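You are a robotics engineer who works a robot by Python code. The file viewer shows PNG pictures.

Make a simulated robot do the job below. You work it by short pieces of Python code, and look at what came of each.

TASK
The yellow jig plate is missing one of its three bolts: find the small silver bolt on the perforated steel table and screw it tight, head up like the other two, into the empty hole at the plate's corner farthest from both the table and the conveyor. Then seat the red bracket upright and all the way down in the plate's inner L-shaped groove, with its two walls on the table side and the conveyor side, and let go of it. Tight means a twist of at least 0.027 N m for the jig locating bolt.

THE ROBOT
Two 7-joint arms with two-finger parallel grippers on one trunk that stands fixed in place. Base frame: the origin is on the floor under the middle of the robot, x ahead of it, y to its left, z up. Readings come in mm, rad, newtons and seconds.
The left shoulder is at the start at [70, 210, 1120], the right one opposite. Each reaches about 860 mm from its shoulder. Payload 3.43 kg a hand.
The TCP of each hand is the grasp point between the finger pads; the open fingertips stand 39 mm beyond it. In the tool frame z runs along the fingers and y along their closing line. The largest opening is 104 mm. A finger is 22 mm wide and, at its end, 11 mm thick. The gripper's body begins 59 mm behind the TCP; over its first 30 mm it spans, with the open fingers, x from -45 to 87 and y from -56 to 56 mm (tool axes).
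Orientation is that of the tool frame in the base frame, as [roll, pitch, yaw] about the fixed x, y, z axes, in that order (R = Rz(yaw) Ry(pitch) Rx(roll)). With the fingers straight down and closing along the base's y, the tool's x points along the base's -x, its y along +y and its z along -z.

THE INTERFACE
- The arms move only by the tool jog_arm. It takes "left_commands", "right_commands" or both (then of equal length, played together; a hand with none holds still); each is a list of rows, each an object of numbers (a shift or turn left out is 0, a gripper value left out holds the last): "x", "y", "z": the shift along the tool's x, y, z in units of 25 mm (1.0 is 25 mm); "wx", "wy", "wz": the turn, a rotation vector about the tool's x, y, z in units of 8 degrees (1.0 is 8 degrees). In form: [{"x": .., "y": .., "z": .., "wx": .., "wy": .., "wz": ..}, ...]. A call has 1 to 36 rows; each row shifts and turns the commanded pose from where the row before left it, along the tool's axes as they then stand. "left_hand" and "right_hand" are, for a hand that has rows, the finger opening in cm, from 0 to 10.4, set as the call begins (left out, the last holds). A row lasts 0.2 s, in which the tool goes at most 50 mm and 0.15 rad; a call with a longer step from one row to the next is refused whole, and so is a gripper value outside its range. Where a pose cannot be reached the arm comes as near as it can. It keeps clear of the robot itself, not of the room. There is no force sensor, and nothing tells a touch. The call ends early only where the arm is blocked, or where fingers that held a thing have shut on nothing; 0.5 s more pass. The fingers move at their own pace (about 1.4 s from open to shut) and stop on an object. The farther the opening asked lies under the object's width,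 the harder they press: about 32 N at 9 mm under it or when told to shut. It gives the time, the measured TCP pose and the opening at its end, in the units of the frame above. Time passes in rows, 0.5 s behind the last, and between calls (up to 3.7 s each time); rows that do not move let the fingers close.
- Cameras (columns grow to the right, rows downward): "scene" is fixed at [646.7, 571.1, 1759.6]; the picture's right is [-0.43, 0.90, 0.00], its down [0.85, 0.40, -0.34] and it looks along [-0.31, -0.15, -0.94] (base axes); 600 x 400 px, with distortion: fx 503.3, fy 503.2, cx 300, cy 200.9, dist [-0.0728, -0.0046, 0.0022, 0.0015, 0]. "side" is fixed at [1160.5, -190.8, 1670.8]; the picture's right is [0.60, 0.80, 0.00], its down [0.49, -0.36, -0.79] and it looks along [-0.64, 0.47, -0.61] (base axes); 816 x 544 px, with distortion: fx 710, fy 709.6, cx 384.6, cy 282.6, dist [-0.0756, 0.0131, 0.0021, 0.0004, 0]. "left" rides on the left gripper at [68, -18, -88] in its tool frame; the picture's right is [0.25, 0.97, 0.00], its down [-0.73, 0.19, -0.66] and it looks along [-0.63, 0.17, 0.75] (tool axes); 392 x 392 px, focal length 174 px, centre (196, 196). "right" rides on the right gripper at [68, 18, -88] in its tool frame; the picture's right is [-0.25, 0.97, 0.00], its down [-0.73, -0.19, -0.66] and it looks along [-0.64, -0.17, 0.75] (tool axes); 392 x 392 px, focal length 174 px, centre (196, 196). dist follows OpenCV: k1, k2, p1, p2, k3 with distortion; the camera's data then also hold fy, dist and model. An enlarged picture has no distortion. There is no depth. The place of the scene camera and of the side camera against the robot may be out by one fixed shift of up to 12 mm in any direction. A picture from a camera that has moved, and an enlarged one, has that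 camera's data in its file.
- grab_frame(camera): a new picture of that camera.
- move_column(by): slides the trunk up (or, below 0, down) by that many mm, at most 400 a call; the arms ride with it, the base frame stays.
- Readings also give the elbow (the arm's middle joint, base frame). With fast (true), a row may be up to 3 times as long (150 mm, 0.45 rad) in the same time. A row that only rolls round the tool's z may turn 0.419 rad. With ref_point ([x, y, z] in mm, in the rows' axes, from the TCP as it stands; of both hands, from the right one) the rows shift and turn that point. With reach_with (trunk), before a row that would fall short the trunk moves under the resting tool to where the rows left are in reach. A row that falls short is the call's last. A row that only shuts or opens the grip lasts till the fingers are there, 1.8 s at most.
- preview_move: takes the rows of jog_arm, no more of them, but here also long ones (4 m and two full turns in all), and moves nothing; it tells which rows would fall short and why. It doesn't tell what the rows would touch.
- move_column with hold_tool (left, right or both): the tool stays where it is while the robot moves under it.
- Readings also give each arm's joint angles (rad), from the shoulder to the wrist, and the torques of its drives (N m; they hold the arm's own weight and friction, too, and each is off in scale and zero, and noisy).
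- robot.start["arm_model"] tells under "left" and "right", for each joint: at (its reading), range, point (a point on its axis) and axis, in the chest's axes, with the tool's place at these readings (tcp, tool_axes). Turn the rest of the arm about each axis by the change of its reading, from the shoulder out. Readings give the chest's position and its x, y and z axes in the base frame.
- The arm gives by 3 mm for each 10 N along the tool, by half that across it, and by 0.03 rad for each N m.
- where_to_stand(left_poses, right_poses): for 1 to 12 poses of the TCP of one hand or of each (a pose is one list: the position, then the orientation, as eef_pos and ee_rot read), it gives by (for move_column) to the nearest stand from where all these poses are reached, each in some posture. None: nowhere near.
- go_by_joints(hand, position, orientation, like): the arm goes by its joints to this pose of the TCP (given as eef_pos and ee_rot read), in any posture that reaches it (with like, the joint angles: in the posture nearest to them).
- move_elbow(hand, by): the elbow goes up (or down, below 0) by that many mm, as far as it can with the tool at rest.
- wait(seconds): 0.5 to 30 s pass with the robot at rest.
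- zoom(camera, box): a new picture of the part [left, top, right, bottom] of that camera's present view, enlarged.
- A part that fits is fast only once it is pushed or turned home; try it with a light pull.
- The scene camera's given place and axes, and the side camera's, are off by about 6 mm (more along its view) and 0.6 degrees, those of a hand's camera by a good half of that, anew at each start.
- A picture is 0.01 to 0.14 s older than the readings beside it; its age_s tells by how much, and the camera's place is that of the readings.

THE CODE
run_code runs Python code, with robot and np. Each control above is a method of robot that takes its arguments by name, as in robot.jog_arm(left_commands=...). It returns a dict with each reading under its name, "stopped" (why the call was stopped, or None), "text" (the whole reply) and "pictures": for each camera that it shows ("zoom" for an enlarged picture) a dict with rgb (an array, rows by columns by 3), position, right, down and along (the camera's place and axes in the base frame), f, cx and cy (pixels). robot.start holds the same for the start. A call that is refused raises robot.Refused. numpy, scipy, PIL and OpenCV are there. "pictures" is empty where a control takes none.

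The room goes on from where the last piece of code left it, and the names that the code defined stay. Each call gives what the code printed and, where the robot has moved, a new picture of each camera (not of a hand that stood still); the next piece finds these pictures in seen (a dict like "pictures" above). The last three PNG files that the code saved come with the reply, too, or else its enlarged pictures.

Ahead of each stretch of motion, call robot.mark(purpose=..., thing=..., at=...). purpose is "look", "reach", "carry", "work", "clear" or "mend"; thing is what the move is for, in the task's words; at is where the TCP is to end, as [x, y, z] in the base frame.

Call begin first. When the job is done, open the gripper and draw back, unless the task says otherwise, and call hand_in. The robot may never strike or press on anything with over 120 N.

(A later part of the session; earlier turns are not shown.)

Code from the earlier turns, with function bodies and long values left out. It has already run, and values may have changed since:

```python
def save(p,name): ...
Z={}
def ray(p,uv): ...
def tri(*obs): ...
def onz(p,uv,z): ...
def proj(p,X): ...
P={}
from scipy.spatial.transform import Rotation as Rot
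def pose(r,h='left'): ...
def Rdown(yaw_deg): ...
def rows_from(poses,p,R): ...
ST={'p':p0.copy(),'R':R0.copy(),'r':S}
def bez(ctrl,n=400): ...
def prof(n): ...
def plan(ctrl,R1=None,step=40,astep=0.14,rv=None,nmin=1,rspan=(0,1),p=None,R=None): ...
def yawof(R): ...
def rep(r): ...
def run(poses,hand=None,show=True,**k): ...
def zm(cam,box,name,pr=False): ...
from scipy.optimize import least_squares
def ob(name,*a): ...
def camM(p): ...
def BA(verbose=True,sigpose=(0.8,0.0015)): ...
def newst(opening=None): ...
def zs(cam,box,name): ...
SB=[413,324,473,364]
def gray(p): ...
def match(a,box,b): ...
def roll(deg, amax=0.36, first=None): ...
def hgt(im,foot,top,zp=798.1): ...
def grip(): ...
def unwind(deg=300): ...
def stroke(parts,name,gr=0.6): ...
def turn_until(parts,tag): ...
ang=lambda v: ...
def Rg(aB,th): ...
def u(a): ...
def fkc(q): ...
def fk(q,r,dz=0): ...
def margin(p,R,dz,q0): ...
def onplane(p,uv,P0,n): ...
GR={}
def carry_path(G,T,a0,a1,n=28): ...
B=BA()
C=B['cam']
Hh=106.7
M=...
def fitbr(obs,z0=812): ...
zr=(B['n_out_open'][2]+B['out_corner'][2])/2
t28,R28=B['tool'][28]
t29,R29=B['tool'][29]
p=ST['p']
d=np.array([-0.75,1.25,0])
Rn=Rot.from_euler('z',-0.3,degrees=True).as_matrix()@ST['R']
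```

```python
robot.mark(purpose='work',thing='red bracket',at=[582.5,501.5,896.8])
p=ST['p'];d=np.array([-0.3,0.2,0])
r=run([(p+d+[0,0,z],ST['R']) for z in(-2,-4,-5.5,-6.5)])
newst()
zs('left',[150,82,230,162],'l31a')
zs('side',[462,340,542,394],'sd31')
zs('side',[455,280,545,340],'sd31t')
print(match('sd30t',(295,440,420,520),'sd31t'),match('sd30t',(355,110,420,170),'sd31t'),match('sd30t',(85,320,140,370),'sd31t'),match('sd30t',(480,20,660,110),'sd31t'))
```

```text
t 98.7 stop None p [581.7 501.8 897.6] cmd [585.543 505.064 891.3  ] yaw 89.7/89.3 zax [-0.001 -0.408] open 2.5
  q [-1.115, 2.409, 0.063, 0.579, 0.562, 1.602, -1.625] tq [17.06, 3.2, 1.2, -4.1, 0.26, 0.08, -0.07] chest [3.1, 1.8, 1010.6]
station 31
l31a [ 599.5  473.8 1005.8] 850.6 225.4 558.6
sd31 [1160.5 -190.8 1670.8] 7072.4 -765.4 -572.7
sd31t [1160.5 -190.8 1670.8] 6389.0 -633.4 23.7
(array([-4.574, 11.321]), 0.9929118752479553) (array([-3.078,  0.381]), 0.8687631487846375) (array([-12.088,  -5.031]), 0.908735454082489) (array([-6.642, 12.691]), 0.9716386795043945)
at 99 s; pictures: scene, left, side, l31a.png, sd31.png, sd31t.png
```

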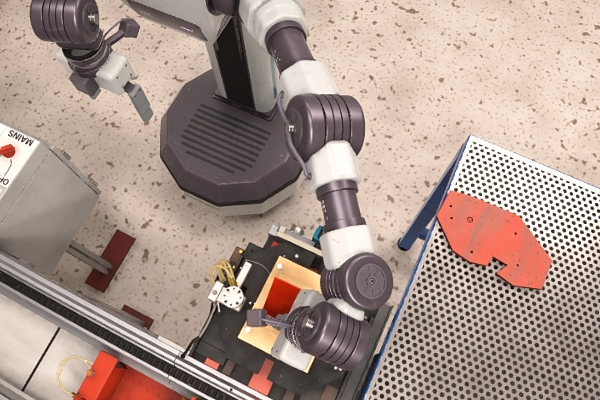

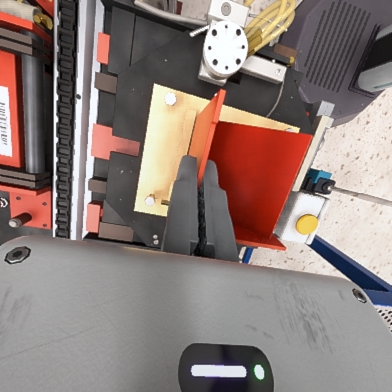

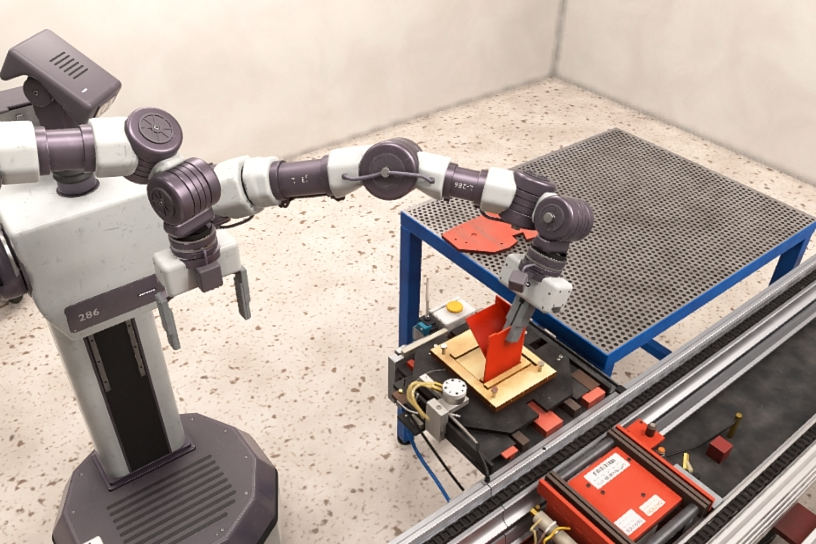

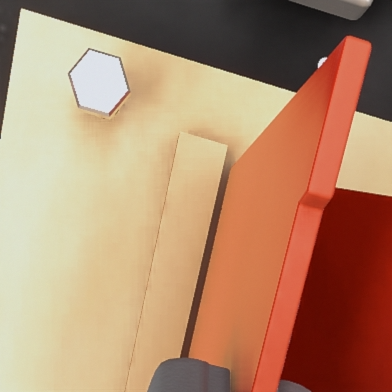

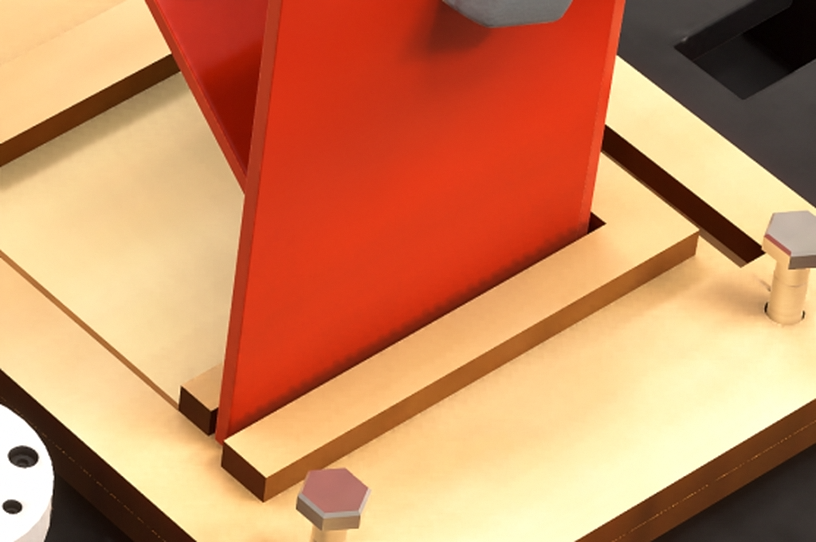

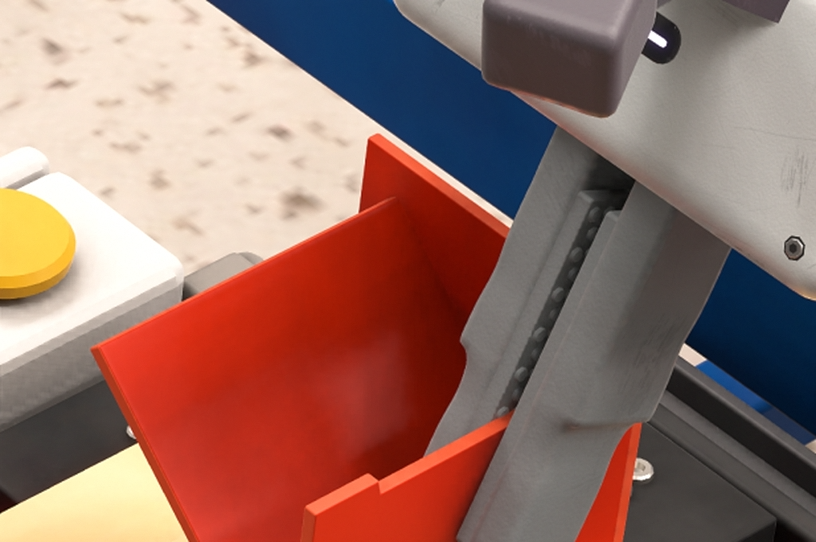

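```python
uv=proj(dict(Z['sd2'],f=710,cx=384.6,cy=282.6),P['in_open']);zs('side',[uv[0]-12,uv[1]-8,uv[0]+12,uv[1]+8],'sd31e')
ob('n_out_open',('l31a',(227.5,145)));ob('n_out_open2',('l31a',(180,132)));ob('n_c_c',('l31a',(21,8)));ob('n_boltA',('l31a',(99,80.5)))
B=BA();C=B['cam']
print('Bo top',tri((C('sd31t'),(324-2.77-4.57,464+40.24+11.32)),(C('l31a'),(346,36))),'before',tri((C('sd29t'),(324,464)),(C('l29a'),(346,36))))
print('foot Bi',onplane(C('sd31'),(216,439),np.array([0,445.5,0]),np.array([0,1.,0])),'rib foot',onplane(C('sd31'),(208,436),np.array([0,445.6,0]),np.array([0,1.,0])))
```

```text
sd31e [1160.5 -190.8 1670.8] 10267.5 -1003.5 -1169.9
cost 113.75021392231321 n 154
  big ('pocket_tc', 'l_plate', array([-1.273,  0.786]), np.float64(2.5954817012582874))
Bo top (array([582.948, 446.263, 907.295]), [0.18423584449450292, 0.1842358444945971]) before (array([584.134, 445.165, 920.901]), [0.25570408059064037, 0.25570408059057415])
foot Bi [580.614 445.5   799.942] rib foot [578.634 445.6   798.98 ]
at 99 s; pictures: sd31e.png
```

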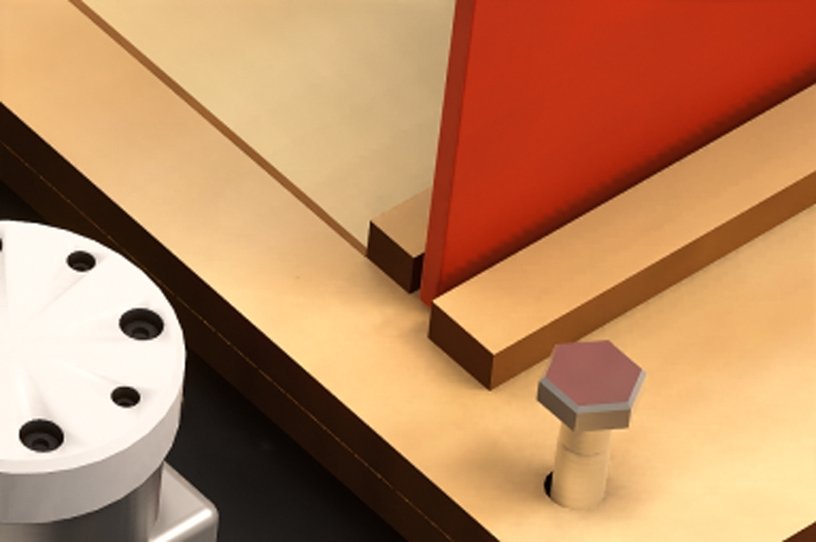

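```python
p=ST['p'].copy();R=ST['R']
ps=[(p+[0,0,z],R) for z in(1.5,2.5,2.5,6,16,32)]
ps+=[(p+np.array(d,float),R) for d in((0,0,52),(-4,-3,74),(-14,-11,96),(-29,-22,114),(-42,-32,126),(-49,-37,131))]
t=robot.preview_move(left_commands=rows_from(ps,p,R))['text'];print(t)
if t.startswith('every'):
    robot.mark(purpose='clear',thing='red bracket',at=[533,465,1024])
    r=run(ps,hand=2.4)
    newst()
    zs('side',[415,280,585,415],'sd32w')
    zs('scene',[225,245,360,380],'sc32')
    zs('side',[462,340,542,394],'sd32')
```

```text
every row is in reach
t 102.3 stop None p [ 533.   465.9 1023. ] cmd [ 536.543  468.064 1022.3  ] yaw 89.7/89.3 zax [-0.003 -0.41 ] open 24.1
  q [-0.644, 2.491, -0.171, 0.935, 0.557, 1.616, -1.539] tq [17.35, 7.13, 2.65, -4.61, 0.53, 0.02, -0.03] chest [3.4, 1.6, 1010.0]
station 32
sd32w [1160.5 -190.8 1670.8] 2828.0 -54.8 10.8
sc32 [ 646.7  571.1 1759.6] 1457.4 322.3 -127.9
sd32 [1160.5 -190.8 1670.8] 7072.4 -765.4 -572.7
at 102 s; pictures: scene, left, side, sd32w.png, sc32.png, sd32.png
```

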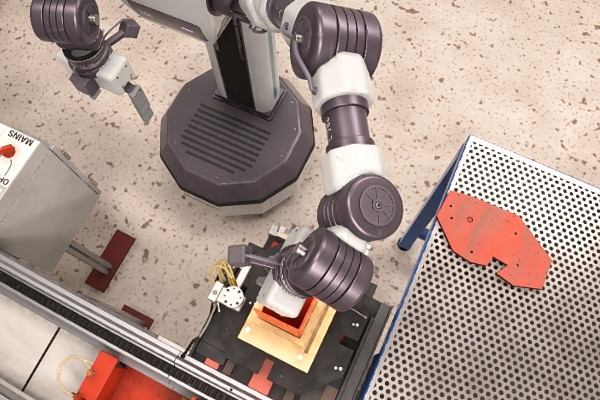

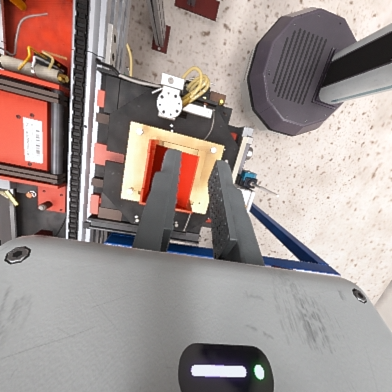

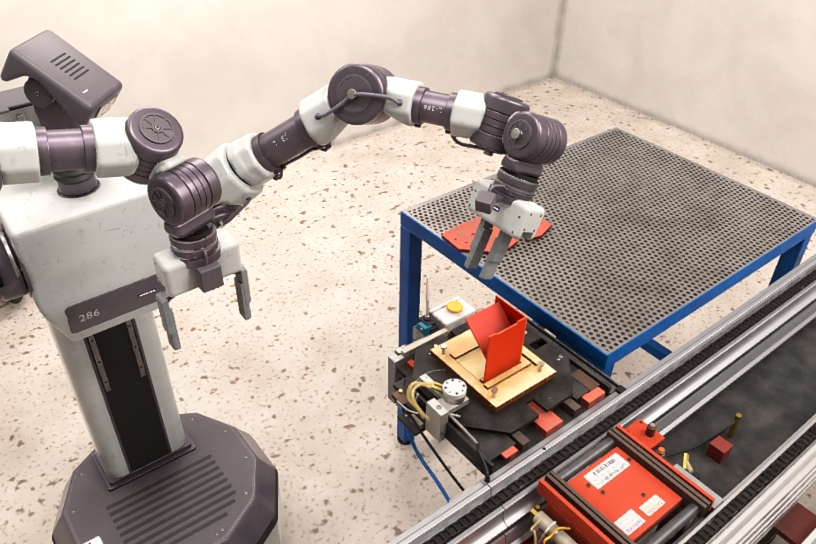

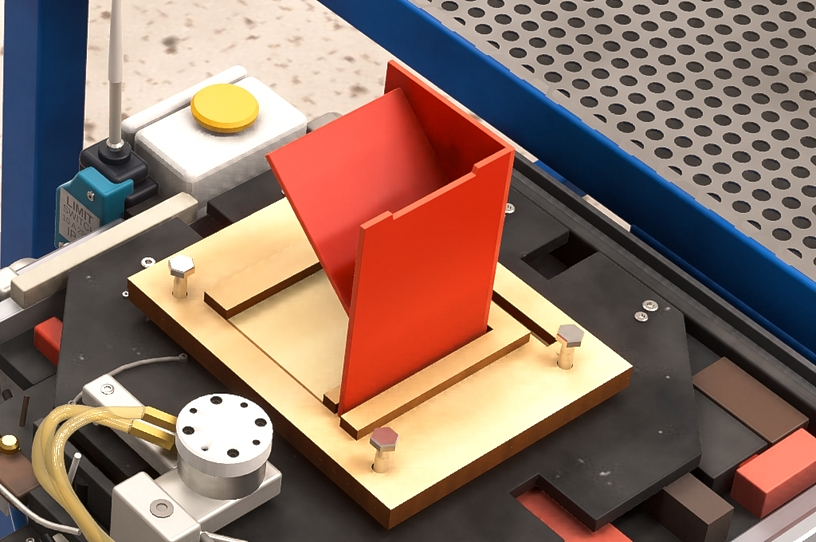

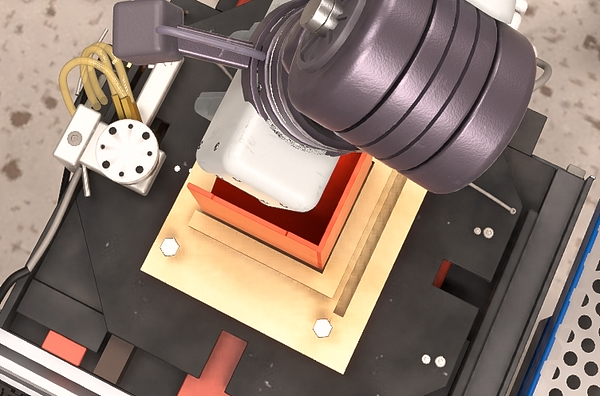

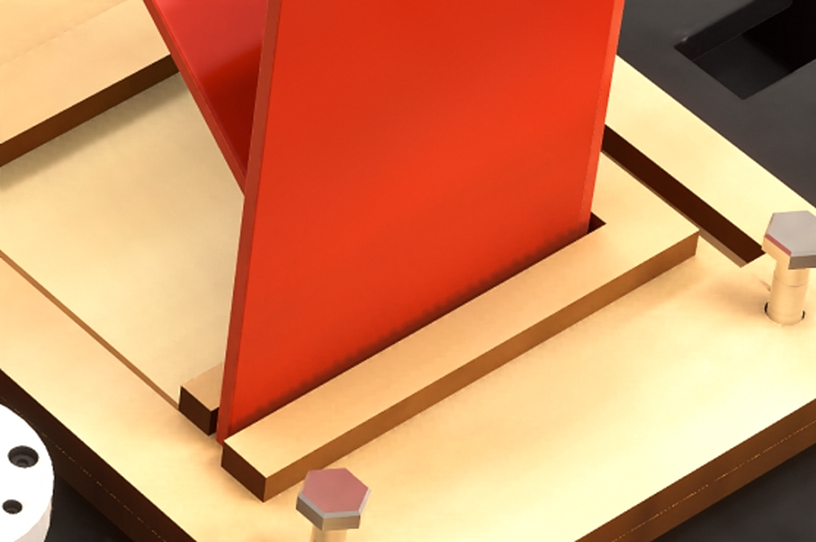

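```python
zs('side',SB,'sd32b');zs('side',[455,280,545,340],'sd32t');zs('scene',[250,295,330,350],'sc32g')
print('bolt',match('sd25',(370,260,470,420),'sd32b'),hgt('sd32b',(413.5,402.5),(420.5,294.5)))
print('bracket',match('sd31t',(295,460,420,530),'sd32t'))
```

```text
sd32b [1160.5 -190.8 1670.8] 9590.6 -381.7 -559.8
sd32t [1160.5 -190.8 1670.8] 6389.0 -633.4 23.7
sc32g [ 646.7  571.1 1759.6] 3576.3 372.0 -669.8
bolt (array([ 0.025, -0.226]), 0.8843344449996948) (array([482.271, 441.277, 798.1  ]), np.float64(19.200000000000003), np.float64(0.5066042200277874))
bracket (array([-0.532,  1.319]), 0.8262943625450134)
at 102 s; pictures: sd32b.png, sd32t.png, sc32g.png
```

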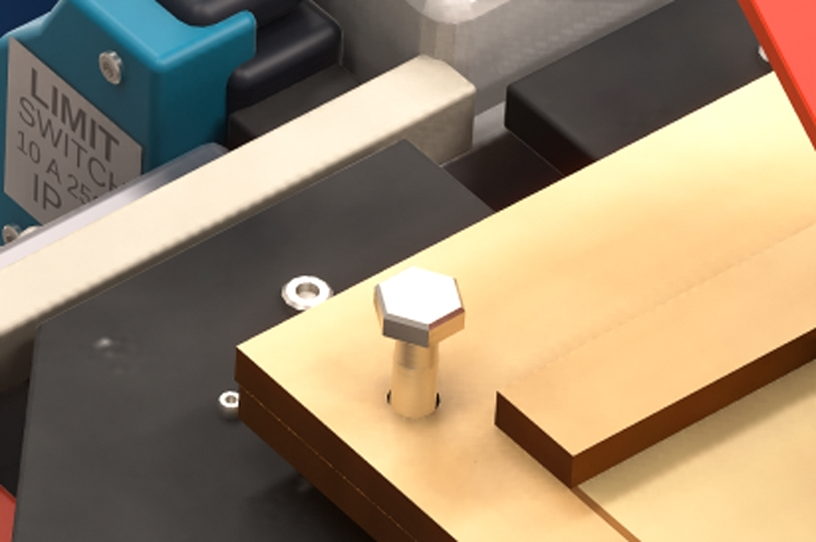

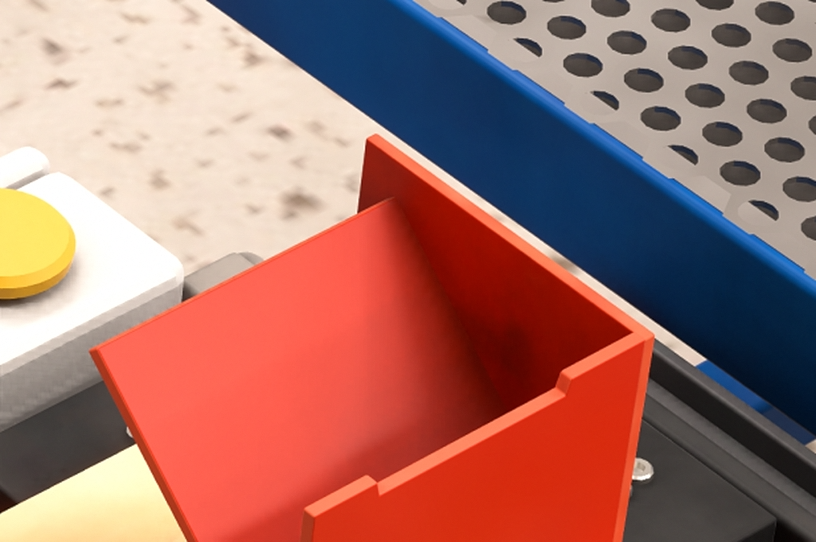

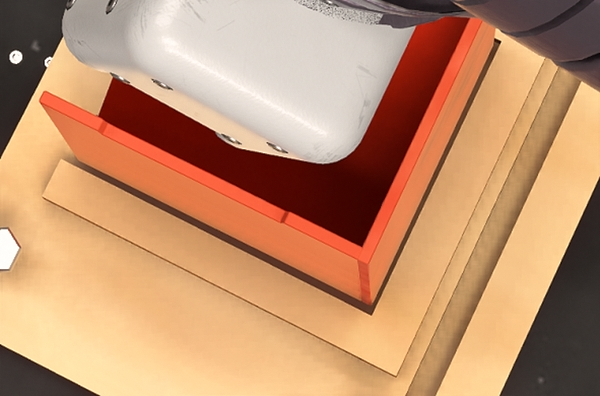

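Request:
hand_in()

```text
Handed in.
```

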